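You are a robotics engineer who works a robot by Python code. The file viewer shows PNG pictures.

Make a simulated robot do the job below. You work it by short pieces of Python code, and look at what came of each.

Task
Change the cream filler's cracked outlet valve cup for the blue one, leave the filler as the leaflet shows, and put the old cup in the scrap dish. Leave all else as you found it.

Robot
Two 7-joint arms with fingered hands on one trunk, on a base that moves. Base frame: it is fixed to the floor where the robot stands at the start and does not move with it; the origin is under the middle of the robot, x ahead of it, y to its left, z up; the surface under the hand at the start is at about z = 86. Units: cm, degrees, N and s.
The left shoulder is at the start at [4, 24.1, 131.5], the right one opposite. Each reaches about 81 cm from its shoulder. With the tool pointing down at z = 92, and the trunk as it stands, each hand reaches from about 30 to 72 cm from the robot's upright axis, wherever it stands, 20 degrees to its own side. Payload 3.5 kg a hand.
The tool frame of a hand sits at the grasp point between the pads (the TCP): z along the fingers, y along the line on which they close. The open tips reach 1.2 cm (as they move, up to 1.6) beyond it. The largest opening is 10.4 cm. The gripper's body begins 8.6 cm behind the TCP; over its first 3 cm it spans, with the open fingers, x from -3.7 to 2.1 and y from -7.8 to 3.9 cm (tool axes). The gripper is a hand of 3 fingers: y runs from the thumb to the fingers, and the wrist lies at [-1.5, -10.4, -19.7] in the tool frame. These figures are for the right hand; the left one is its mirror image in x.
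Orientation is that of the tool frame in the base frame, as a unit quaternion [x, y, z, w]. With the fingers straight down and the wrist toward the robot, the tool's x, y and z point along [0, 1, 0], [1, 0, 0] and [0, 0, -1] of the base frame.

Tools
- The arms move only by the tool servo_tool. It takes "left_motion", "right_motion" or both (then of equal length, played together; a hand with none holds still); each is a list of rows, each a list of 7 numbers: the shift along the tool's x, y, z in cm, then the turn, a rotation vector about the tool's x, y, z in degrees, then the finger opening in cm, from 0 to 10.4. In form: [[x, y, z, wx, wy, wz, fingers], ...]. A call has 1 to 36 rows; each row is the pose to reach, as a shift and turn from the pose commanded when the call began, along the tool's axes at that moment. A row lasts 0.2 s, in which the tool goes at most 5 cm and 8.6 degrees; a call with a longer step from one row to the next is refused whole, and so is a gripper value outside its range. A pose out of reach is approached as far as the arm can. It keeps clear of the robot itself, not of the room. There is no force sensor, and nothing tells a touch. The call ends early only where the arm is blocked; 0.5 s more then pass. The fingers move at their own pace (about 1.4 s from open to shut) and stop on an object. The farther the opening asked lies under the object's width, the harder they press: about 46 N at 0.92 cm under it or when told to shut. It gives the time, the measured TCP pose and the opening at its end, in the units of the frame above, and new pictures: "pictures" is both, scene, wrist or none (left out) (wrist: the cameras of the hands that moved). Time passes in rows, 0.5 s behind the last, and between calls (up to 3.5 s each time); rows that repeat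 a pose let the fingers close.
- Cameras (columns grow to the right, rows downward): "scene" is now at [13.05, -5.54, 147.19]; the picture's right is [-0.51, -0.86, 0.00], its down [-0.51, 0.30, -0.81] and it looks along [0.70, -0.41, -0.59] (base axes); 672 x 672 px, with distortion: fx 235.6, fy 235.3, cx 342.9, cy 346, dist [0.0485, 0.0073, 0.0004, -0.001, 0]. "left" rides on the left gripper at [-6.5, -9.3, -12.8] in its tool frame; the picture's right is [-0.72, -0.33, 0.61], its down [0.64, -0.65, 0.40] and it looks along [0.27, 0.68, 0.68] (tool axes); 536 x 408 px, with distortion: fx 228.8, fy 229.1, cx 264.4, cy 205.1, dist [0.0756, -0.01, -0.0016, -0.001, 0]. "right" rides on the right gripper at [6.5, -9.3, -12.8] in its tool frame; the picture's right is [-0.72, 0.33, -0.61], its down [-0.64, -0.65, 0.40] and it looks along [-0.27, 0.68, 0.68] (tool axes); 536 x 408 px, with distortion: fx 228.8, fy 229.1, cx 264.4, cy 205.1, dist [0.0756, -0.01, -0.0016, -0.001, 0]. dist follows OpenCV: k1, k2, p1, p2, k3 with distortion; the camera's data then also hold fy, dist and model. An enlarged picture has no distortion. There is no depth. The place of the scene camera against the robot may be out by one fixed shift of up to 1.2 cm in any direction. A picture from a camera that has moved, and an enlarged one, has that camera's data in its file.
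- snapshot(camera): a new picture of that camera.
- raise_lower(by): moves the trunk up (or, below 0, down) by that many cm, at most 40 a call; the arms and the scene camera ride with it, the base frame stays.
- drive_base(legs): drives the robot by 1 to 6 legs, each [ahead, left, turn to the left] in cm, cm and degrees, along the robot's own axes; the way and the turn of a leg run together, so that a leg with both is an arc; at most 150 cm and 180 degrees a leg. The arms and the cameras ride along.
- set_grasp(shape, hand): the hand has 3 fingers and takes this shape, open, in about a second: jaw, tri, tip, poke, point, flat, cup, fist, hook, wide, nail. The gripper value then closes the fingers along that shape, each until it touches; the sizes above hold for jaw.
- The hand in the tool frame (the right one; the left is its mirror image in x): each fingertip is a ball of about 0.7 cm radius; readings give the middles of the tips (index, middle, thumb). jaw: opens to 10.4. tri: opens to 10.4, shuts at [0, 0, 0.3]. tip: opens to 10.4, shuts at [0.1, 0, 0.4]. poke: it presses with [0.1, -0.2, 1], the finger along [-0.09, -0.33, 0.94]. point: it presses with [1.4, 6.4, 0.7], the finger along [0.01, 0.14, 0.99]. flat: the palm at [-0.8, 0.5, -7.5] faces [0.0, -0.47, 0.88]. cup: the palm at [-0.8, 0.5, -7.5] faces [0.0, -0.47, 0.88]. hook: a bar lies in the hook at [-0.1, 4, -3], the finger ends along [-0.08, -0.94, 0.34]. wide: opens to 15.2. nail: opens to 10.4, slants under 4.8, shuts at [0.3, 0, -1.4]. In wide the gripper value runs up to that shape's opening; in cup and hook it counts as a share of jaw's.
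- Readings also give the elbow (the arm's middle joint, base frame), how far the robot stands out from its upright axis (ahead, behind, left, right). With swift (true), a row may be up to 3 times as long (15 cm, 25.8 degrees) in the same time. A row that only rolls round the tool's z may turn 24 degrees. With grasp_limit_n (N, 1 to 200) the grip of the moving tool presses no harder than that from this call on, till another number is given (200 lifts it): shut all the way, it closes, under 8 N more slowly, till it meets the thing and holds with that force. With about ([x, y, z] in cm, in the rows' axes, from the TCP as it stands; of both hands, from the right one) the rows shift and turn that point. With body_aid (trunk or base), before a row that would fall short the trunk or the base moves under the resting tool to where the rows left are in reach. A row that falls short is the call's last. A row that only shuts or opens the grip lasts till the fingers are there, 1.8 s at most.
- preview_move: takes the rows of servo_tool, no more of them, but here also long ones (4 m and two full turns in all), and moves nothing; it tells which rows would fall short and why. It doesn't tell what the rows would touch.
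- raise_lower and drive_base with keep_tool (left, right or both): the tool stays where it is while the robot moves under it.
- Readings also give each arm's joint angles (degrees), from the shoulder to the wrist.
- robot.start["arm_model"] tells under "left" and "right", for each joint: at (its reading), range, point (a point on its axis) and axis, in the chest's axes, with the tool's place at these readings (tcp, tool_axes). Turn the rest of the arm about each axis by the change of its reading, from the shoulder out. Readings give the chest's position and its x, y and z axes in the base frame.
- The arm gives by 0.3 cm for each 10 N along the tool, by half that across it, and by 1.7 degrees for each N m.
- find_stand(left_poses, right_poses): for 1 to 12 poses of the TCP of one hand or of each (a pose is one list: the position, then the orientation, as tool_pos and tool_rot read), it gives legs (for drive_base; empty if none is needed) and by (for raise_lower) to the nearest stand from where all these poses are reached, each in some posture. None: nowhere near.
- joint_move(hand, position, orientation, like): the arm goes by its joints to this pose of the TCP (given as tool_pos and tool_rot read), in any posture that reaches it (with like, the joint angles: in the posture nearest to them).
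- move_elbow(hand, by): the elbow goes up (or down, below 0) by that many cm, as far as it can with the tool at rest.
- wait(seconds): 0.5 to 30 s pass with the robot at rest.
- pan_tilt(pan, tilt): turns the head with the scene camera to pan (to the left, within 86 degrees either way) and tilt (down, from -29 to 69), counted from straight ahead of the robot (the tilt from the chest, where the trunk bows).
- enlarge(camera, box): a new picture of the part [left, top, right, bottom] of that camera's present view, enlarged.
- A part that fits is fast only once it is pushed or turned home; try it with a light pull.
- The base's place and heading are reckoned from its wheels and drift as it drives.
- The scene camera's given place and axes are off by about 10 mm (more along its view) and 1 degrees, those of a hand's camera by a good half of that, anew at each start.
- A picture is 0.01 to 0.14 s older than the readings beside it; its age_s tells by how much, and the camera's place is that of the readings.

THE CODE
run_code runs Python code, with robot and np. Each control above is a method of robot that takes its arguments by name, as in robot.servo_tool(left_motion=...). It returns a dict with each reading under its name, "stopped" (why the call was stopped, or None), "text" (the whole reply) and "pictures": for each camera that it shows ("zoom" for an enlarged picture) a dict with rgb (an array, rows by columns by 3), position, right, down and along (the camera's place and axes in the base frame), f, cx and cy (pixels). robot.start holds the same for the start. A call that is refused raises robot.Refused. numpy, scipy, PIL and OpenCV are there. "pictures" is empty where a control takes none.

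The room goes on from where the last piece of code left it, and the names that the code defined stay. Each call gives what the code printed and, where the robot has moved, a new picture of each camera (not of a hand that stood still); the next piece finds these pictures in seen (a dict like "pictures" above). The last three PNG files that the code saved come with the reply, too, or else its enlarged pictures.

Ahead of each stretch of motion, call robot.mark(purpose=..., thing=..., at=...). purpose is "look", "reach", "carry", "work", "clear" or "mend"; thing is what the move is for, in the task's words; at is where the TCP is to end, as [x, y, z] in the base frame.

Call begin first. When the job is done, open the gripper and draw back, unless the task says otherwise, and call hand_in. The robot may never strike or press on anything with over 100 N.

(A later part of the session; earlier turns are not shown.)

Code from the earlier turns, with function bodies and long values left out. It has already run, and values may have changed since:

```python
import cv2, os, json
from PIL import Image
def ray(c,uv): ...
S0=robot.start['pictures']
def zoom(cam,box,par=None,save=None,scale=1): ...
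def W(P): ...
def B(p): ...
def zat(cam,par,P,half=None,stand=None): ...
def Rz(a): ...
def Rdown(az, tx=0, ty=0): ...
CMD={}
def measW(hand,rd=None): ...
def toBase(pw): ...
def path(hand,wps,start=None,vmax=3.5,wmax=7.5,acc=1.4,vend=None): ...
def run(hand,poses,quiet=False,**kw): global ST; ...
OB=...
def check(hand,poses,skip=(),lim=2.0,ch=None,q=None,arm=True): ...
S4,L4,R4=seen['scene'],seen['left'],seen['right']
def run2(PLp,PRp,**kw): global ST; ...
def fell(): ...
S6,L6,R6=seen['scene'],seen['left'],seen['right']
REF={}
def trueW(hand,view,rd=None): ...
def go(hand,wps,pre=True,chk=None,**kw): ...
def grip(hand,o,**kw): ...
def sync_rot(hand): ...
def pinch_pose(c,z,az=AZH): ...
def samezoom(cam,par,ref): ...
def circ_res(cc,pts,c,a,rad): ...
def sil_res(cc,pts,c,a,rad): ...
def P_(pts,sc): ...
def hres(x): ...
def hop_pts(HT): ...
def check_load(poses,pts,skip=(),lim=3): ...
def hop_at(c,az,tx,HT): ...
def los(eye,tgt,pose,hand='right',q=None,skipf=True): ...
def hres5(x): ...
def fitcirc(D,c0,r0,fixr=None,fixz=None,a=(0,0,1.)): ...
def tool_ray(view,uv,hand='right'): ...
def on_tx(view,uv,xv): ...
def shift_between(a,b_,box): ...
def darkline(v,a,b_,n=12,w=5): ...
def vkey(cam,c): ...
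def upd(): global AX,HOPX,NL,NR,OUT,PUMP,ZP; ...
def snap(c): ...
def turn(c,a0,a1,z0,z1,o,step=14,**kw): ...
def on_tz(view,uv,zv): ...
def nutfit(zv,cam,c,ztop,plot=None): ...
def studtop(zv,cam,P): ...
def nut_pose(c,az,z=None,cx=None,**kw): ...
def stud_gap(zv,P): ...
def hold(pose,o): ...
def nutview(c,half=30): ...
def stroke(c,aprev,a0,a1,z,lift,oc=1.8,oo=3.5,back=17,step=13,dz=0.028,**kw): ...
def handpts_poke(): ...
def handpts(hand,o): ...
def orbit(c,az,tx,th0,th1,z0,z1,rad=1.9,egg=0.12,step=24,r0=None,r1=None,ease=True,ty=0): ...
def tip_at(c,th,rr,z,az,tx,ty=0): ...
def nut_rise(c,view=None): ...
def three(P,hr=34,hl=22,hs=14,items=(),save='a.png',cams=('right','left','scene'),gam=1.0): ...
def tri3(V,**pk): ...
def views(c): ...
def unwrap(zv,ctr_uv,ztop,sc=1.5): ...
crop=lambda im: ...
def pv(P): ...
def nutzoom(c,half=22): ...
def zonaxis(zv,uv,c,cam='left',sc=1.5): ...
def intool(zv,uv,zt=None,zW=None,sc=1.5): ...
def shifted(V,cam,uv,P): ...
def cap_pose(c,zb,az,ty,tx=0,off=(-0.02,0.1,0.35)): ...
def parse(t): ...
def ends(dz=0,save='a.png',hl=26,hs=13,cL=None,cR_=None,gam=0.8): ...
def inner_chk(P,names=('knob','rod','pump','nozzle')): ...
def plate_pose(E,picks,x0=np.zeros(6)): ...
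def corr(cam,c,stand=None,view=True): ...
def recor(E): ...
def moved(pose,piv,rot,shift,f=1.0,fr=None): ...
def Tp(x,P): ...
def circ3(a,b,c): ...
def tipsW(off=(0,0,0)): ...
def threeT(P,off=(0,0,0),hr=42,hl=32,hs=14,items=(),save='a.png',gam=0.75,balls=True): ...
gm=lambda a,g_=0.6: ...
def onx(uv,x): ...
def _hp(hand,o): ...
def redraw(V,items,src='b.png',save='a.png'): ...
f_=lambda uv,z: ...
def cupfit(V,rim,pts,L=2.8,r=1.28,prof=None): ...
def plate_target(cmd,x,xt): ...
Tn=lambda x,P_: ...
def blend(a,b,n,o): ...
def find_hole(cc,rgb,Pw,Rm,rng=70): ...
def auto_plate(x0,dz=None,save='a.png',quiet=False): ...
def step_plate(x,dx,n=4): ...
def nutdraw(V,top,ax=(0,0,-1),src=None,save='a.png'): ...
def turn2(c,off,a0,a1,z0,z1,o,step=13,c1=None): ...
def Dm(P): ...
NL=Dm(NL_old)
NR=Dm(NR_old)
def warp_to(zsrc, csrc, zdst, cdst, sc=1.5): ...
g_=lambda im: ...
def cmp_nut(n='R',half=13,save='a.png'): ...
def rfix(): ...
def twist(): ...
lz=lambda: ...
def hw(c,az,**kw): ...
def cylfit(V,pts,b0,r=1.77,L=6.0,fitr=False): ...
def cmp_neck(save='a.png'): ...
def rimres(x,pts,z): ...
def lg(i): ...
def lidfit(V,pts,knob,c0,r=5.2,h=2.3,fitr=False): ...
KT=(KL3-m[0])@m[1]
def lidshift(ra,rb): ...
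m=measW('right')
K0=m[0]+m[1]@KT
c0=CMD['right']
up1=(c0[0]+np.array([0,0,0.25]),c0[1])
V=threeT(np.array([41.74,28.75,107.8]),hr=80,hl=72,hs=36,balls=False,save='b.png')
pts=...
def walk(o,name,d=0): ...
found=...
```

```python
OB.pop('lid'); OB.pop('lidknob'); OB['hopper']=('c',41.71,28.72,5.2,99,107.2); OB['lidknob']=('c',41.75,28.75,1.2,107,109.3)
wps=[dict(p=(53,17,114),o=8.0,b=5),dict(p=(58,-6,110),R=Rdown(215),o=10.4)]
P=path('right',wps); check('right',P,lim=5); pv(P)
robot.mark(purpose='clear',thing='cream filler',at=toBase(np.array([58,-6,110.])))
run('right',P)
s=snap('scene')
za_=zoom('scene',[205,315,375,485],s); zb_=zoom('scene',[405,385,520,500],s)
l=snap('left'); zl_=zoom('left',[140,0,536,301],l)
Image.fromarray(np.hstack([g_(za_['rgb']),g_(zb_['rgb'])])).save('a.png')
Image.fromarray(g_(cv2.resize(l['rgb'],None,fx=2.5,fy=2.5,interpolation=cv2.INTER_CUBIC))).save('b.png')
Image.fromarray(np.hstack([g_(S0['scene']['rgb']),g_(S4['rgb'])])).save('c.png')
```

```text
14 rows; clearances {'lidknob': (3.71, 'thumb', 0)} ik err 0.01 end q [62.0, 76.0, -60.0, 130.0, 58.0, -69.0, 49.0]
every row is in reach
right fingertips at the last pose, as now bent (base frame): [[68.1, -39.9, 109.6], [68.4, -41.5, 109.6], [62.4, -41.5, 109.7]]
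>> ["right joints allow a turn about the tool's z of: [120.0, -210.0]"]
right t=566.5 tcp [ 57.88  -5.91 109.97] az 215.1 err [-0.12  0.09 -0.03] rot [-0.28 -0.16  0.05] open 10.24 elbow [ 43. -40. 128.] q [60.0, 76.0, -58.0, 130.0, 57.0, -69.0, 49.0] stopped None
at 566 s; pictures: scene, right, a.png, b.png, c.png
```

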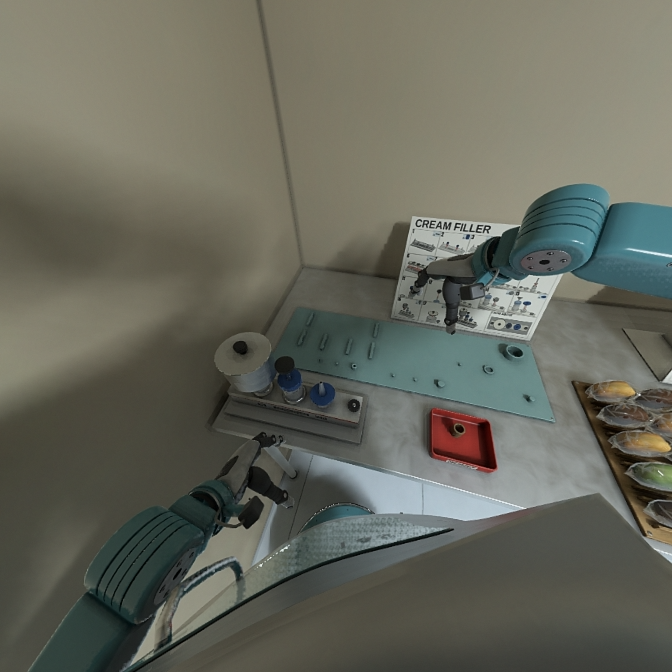

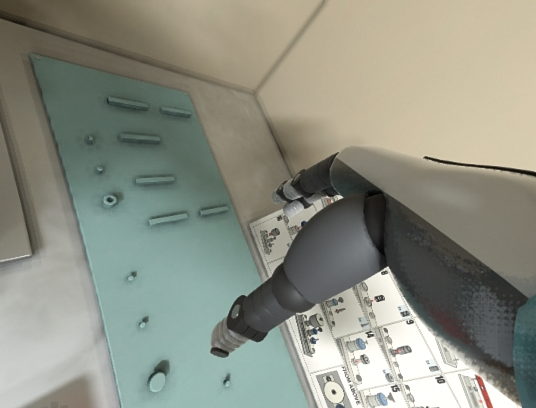

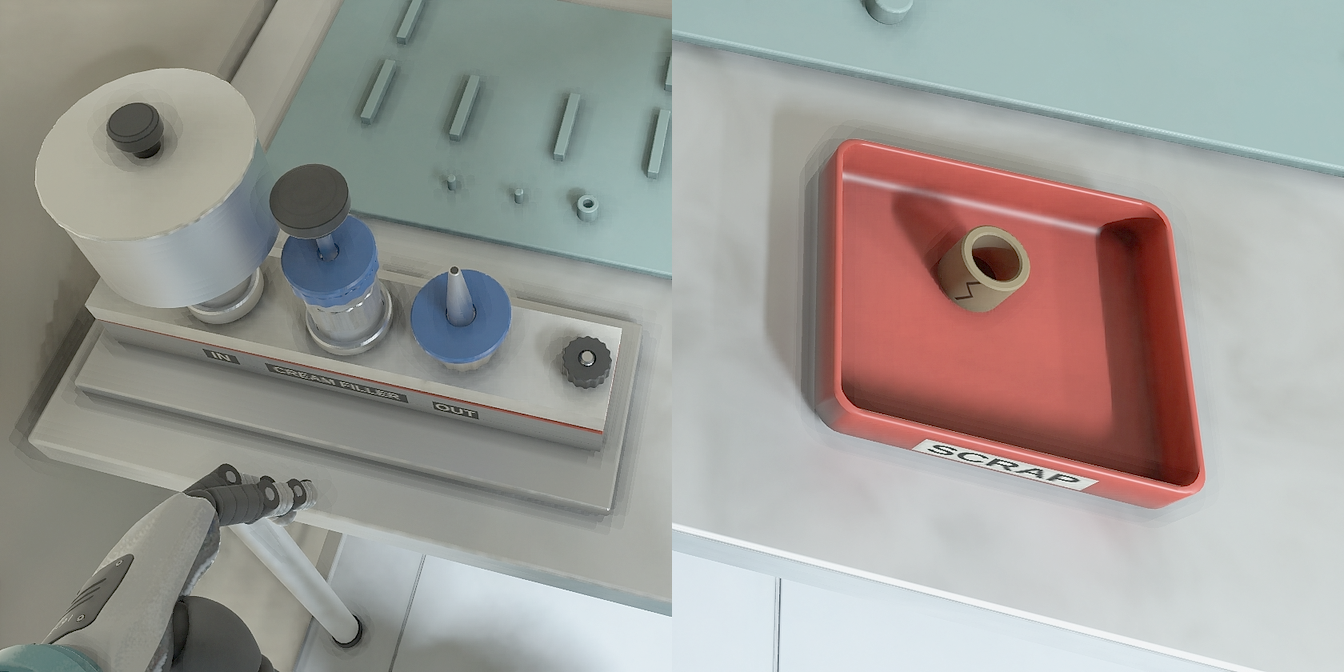

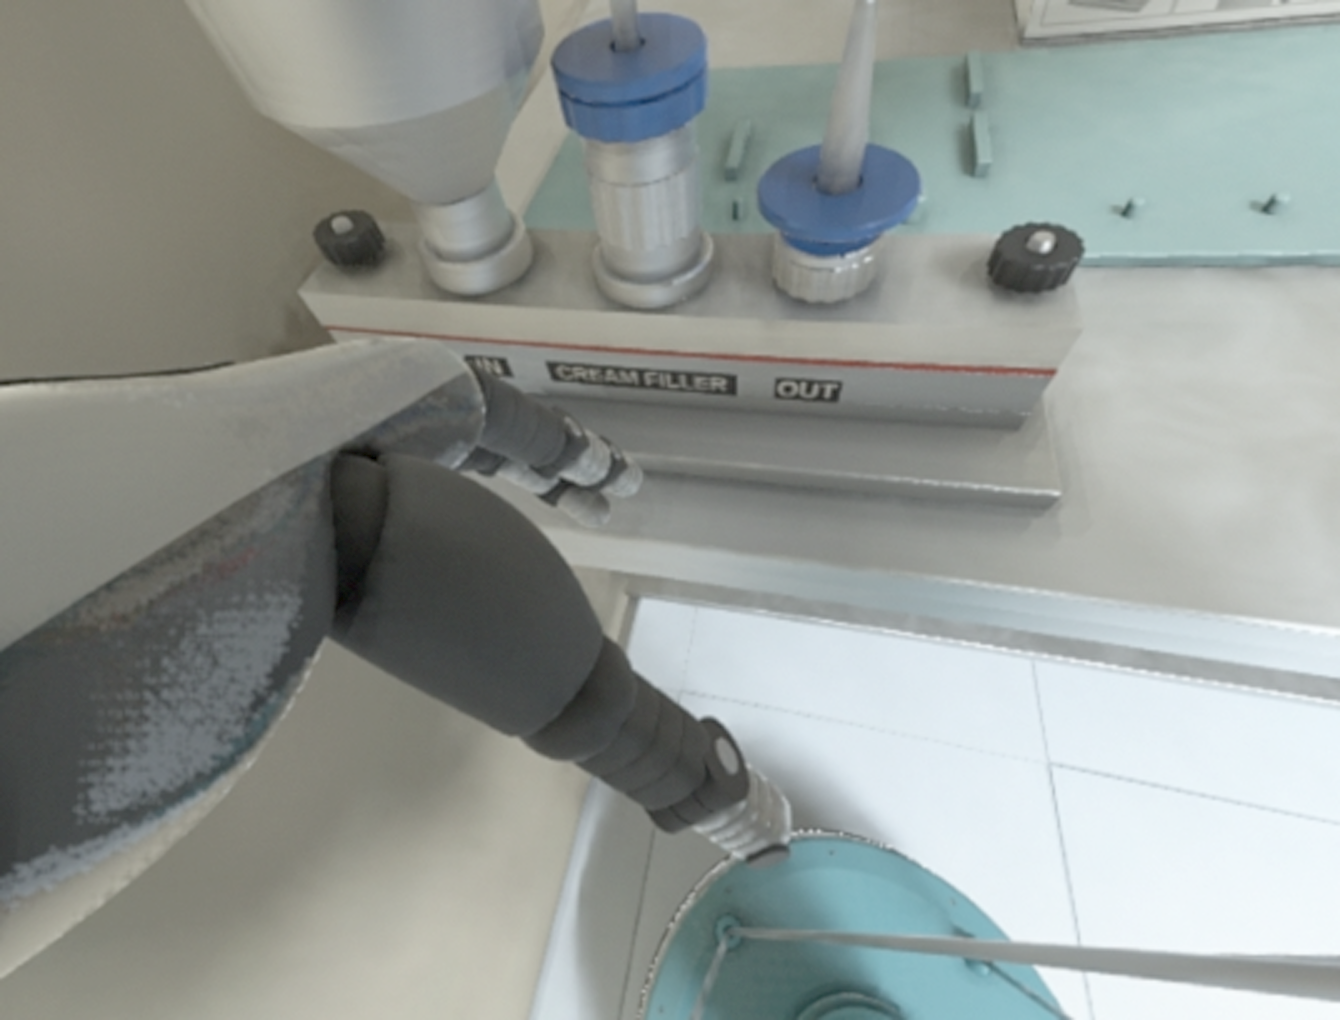

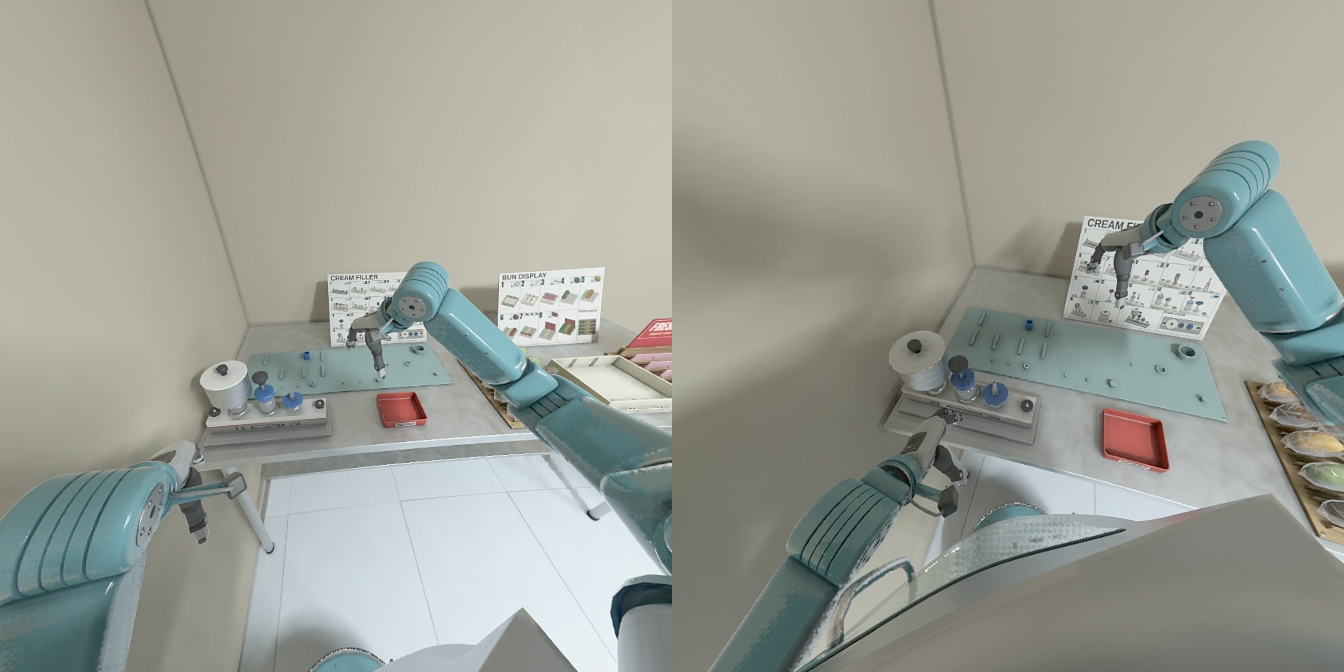

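```python
s=snap('scene')
def crop(im,b,k=5): return cv2.resize(im[b[1]:b[3],b[0]:b[2]],None,fx=k,fy=k,interpolation=cv2.INTER_CUBIC)
b=[205,320,375,450]
top=np.hstack([g_(crop(S4['rgb'],b)),g_(crop(s['rgb'],b))])
b2=[400,320,672,528]
bot=np.hstack([cv2.resize(g_(crop(S4['rgb'],b2)),(850,650)),cv2.resize(g_(crop(s['rgb'],b2)),(850,650))])
Image.fromarray(np.vstack([top,bot])).save('a.png')
zm=REF['mid']; print(zm['rgb'].shape, zm['f'])
# where the reference view looked
o,d=ray(corr('left',zm),np.array([zm['rgb'].shape[1]/2,zm['rgb'].shape[0]/2])); X=W(o+d*(B((42,0,0))[0]-o[0])/d[0]); 
Wo,Wd=W(o),W(o+d)-W(o); X=Wo+Wd*(42-Wo[0])/Wd[0]; print(X)
l=snap('left'); half=204*228.8/zm['f']
zz=zat('left',l,B(Dm(X)),half=half)
a=warp_to(zm,X[:2],zz,Dm(X)[:2]); bb=cv2.resize(zz['rgb'],(804,612),interpolation=cv2.INTER_CUBIC)
Image.fromarray(np.vstack([np.hstack([g_(a),g_(bb)]),np.hstack([g_(a//2+bb//2),a*0])])).save('b.png')
zl=zoom('scene',[388,255,548,415],s); Image.fromarray(cv2.resize(zl['rgb'][:380],None,fx=2.2,fy=2.2,interpolation=cv2.INTER_CUBIC)).save('c.png')
```

```text
(408, 536, 3) 1179.4
[42.   20.5  93.09]
at 566 s; pictures: a.png, b.png, c.png
```

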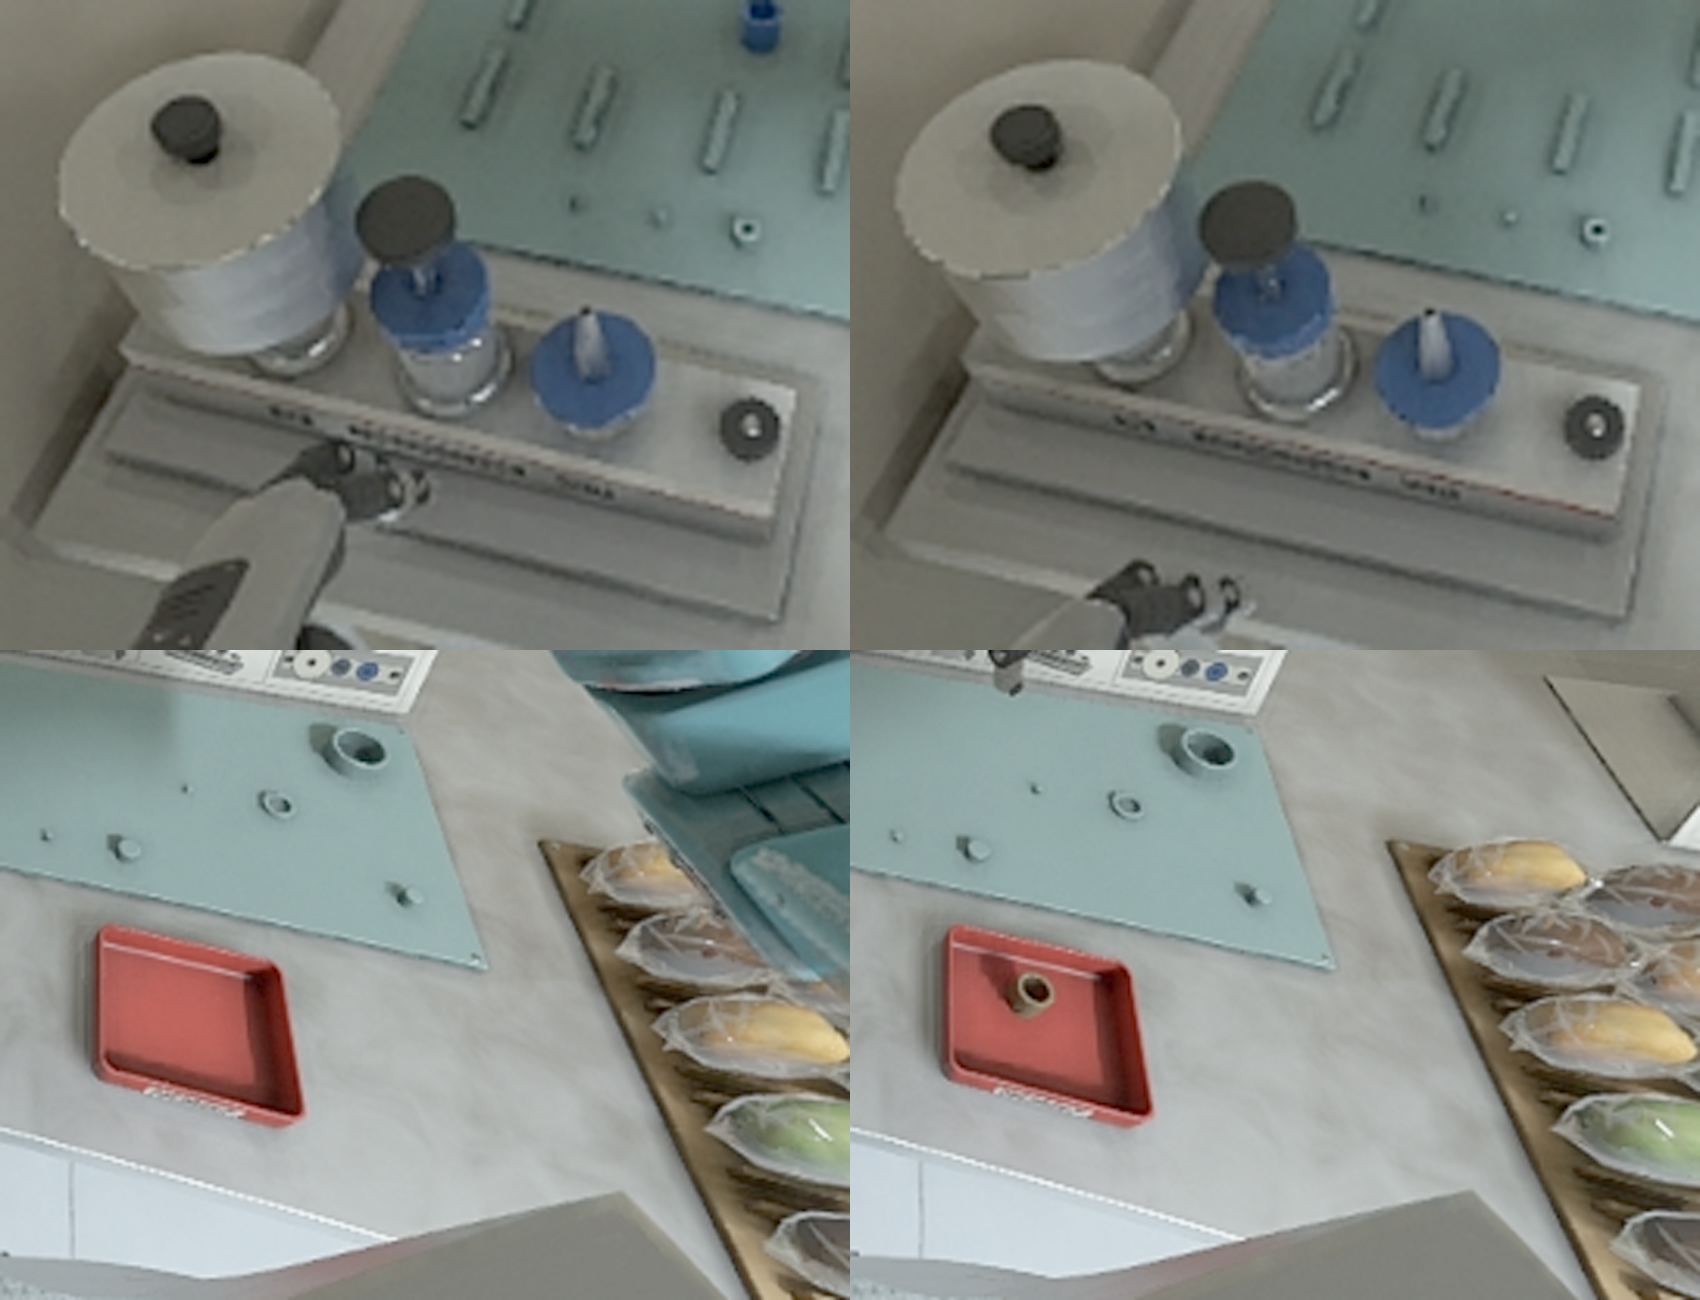

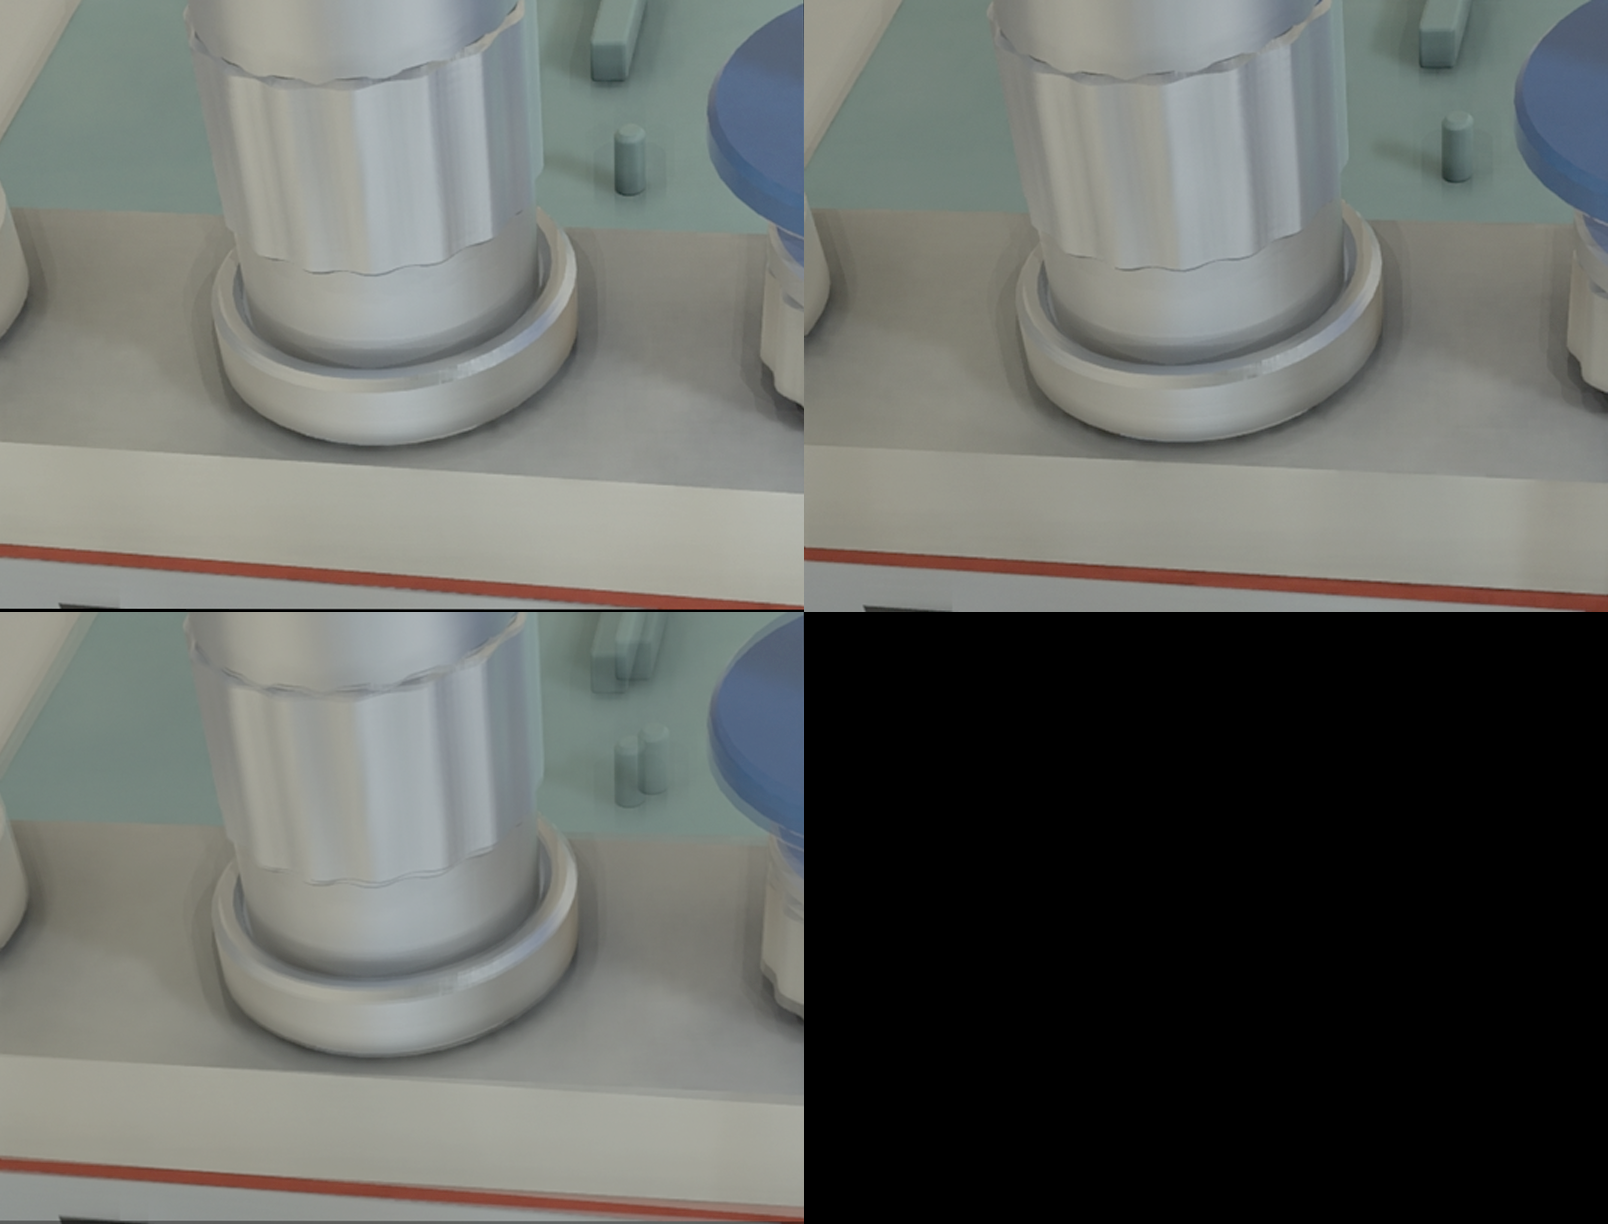

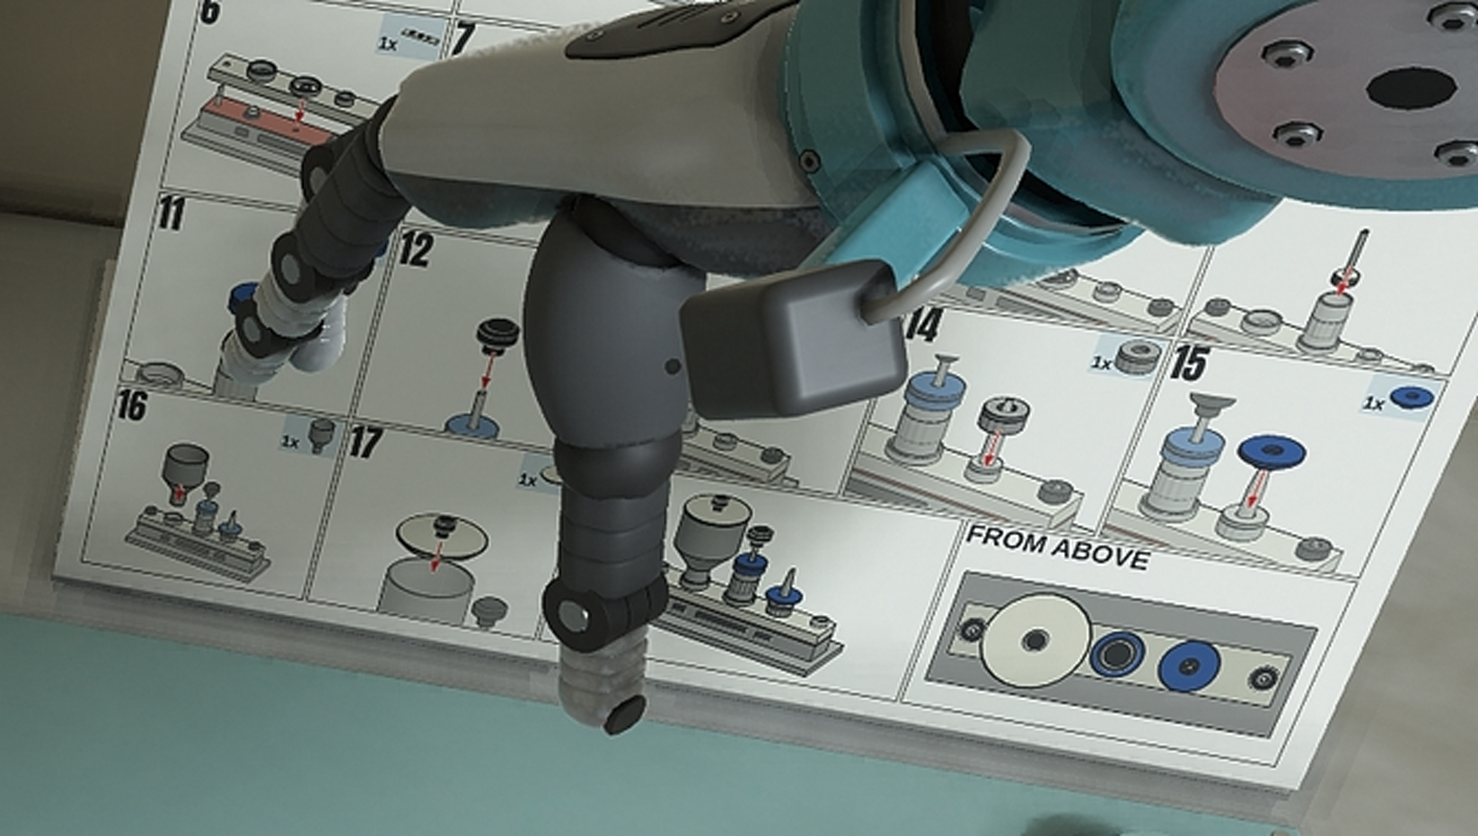

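```python
def walkL(o,name,d=0):
    if isinstance(o,dict):
        if 'rgb' in o and 'position' in o:
            if np.linalg.norm(np.array(o['position'])-np.array(l['position']))<1.0 and o['f']<300: yield name,o
        elif d<2:
            for k,v in list(o.items())[:60]: yield from walkL(v,f'{name}[{k!r}]',d+1)
fl=[]
for k,v in list(globals().items()):
    if k.startswith('_') or k in('found','fl'): continue
    try: fl+=list(walkL(v,k))
    except Exception: pass
print([n for n,o in fl])
a0=fl[0][1]['rgb']
Image.fromarray(np.vstack([g_(crop(a0,[110,0,450,170],4)),g_(crop(l['rgb'],[110,0,450,170],4))])).save('c.png')
ims=[]
for key,c in (('nutL',NL),('nutR',NR)):
    c=np.array(c)[:2]; zm=REF[key]; half=204*228.8/zm['f']
    from scipy.optimize import fsolve
    old=fsolve(lambda q:Dm(np.r_[q,94])[:2]-c,c)
    zz=zat('left',l,B(np.r_[c,93.5]),half=half)
    ims.append(np.hstack([g_(warp_to(zm,old,zz,c)),g_(cv2.resize(zz['rgb'],(804,612),interpolation=cv2.INTER_CUBIC))]))
Image.fromarray(np.vstack(ims)).save('b.png')
```

```text
["seen['left']", 'L6', 'L8', 'L9', 'L', 'L14', 'L15', 'La', 'Lb', 'L20', 'LV', 'l', 'L_', "ST_['pictures']['left']", 'LVn', 'Ls']
at 566 s; pictures: c.png, b.png
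```

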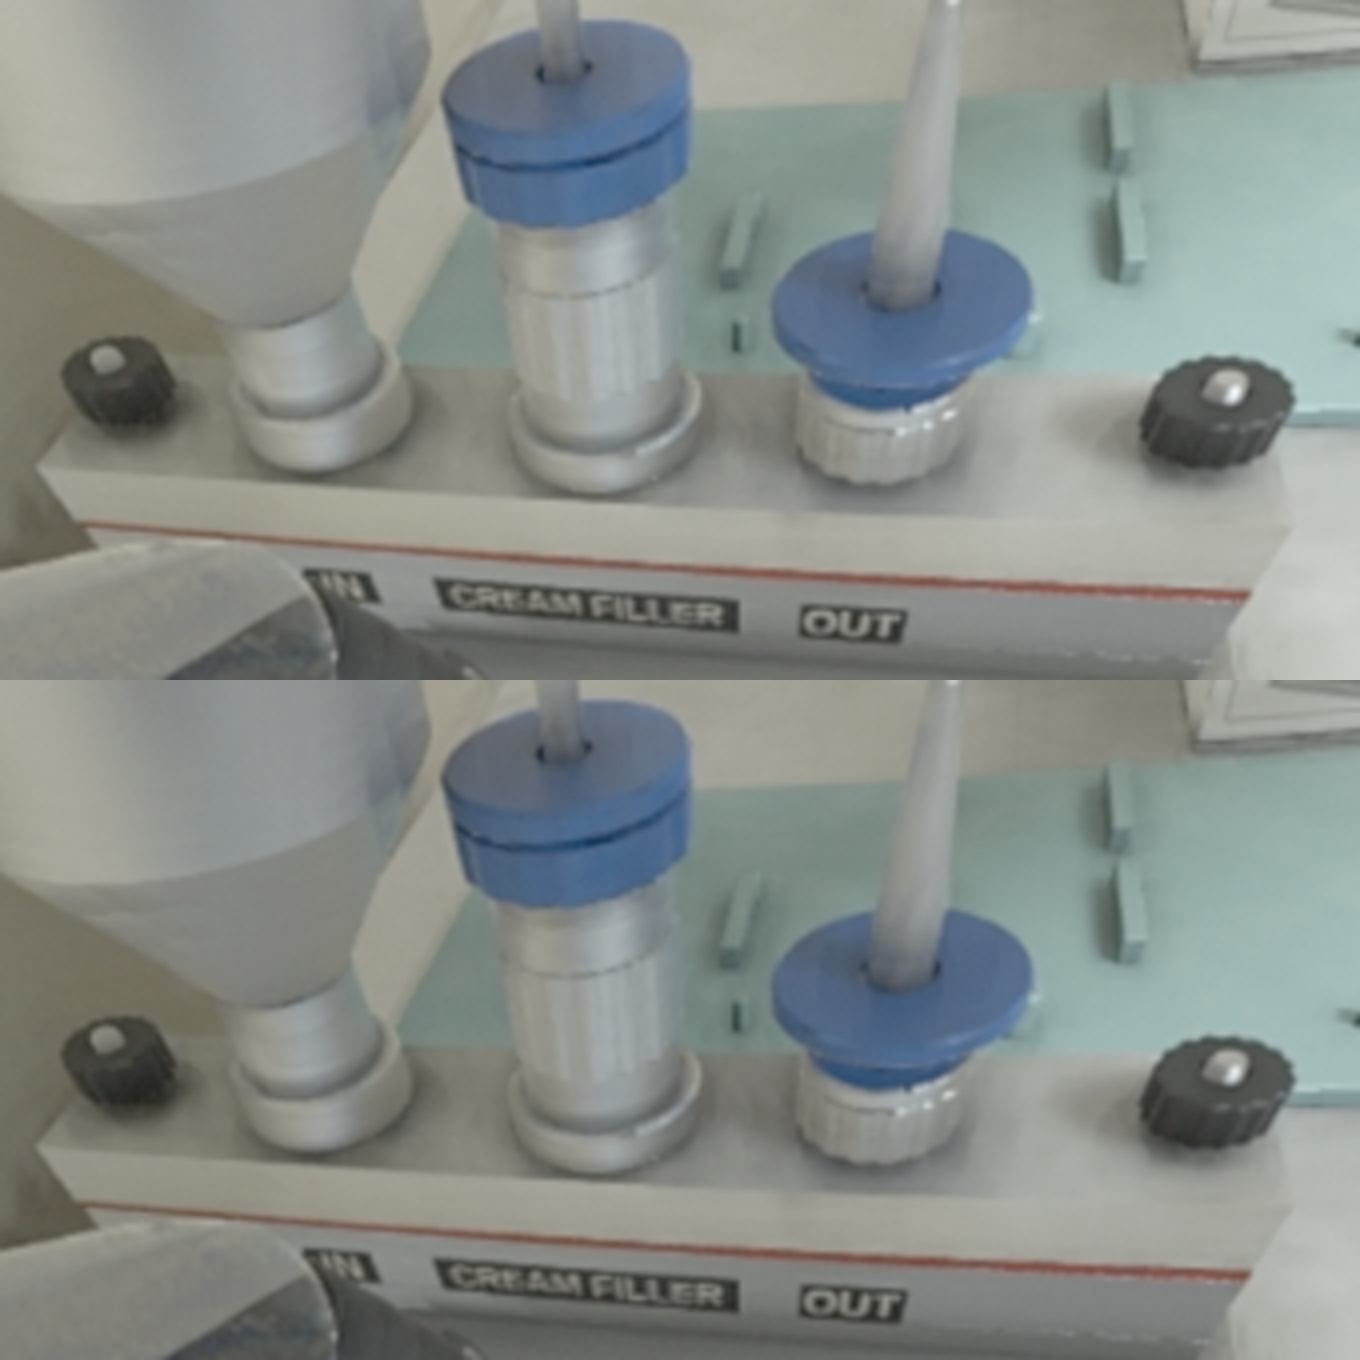

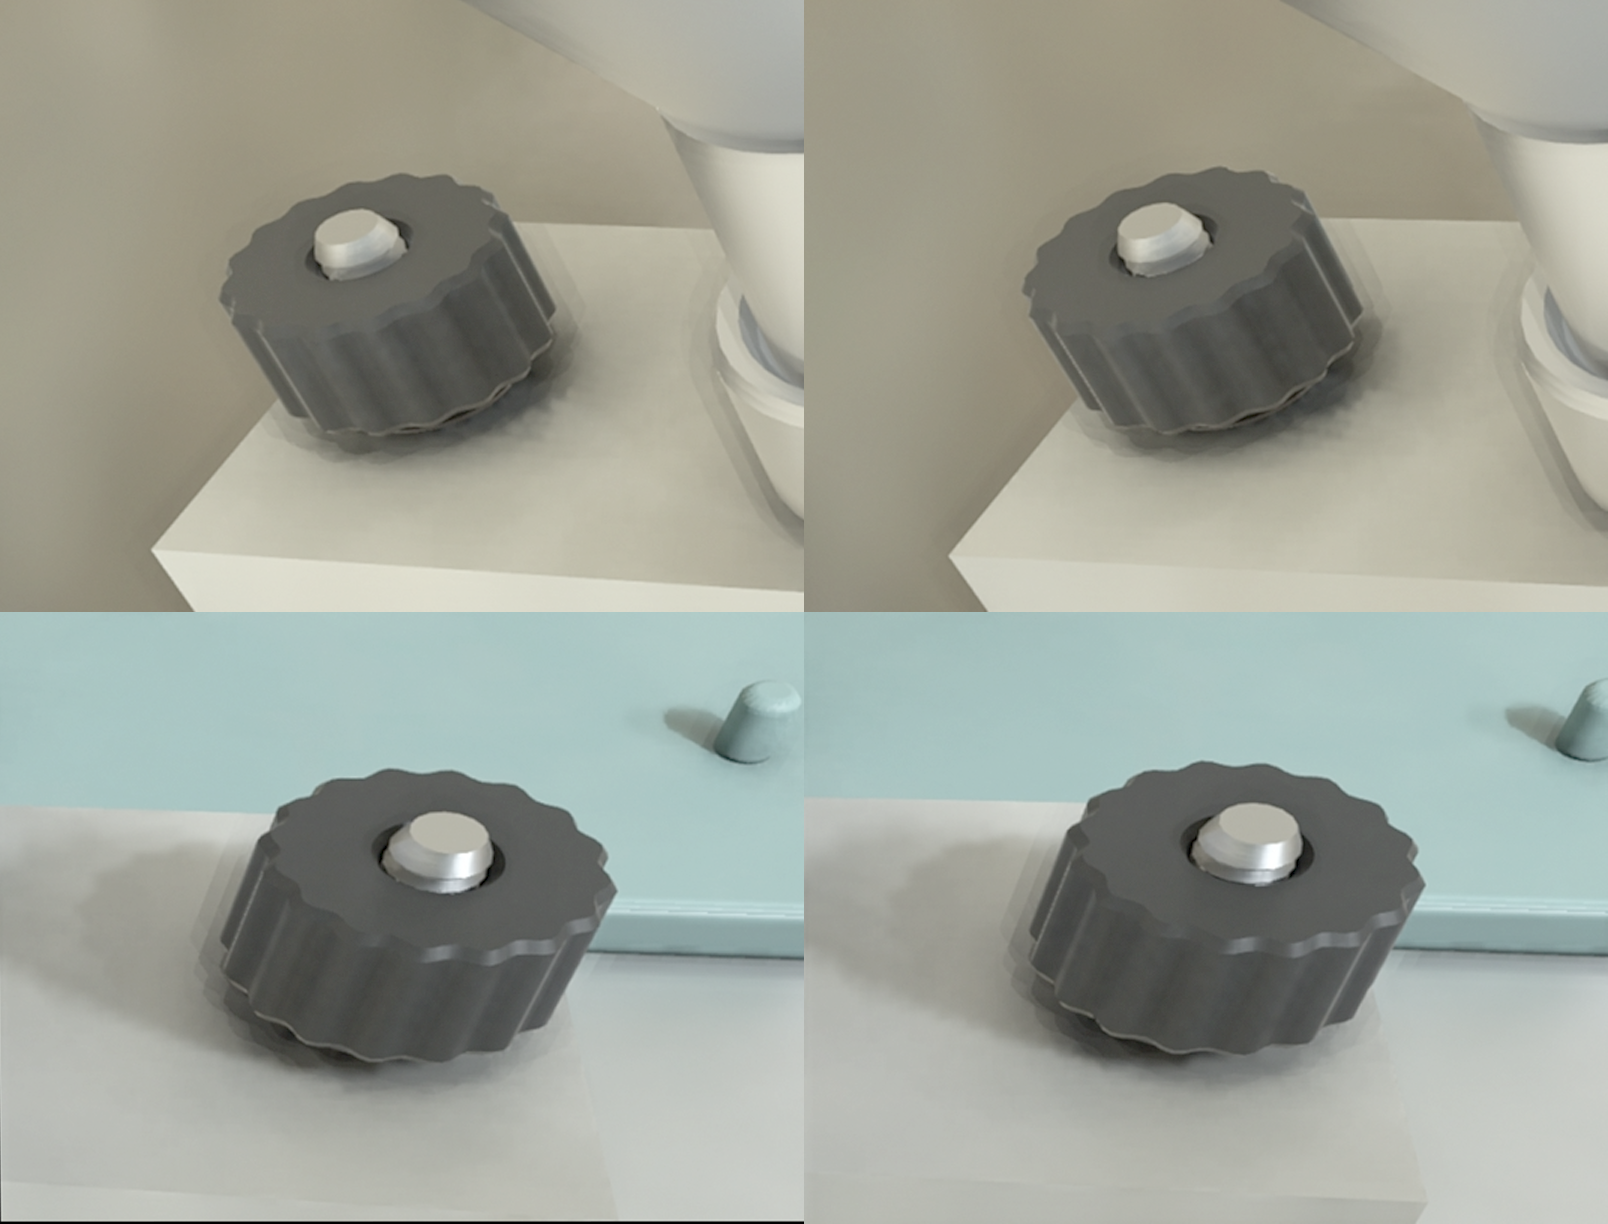

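```python
Image.fromarray(np.vstack([g_(crop(L6['rgb'],[110,0,450,170],4)),g_(crop(l['rgb'],[110,0,450,170],4))])).save('c.png')
```

```text
at 566 s; pictures: c.png
```

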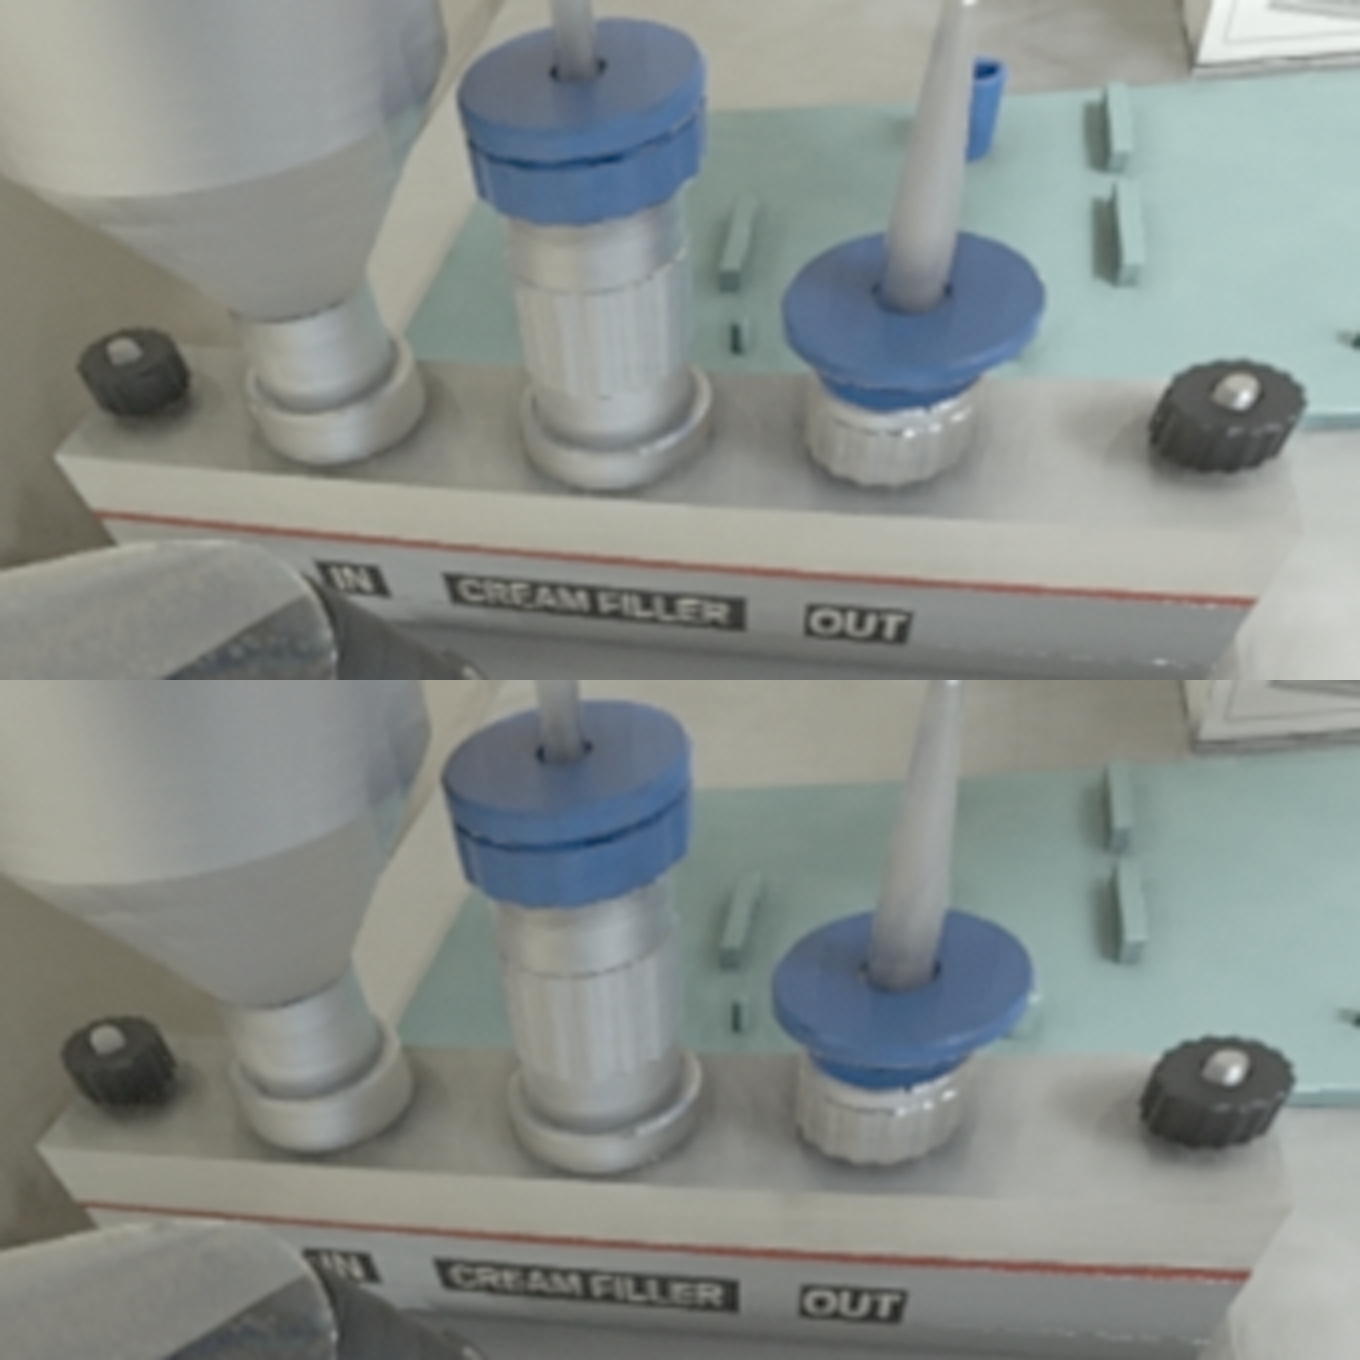

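Request:
hand_in()

```text
Handed in.
```

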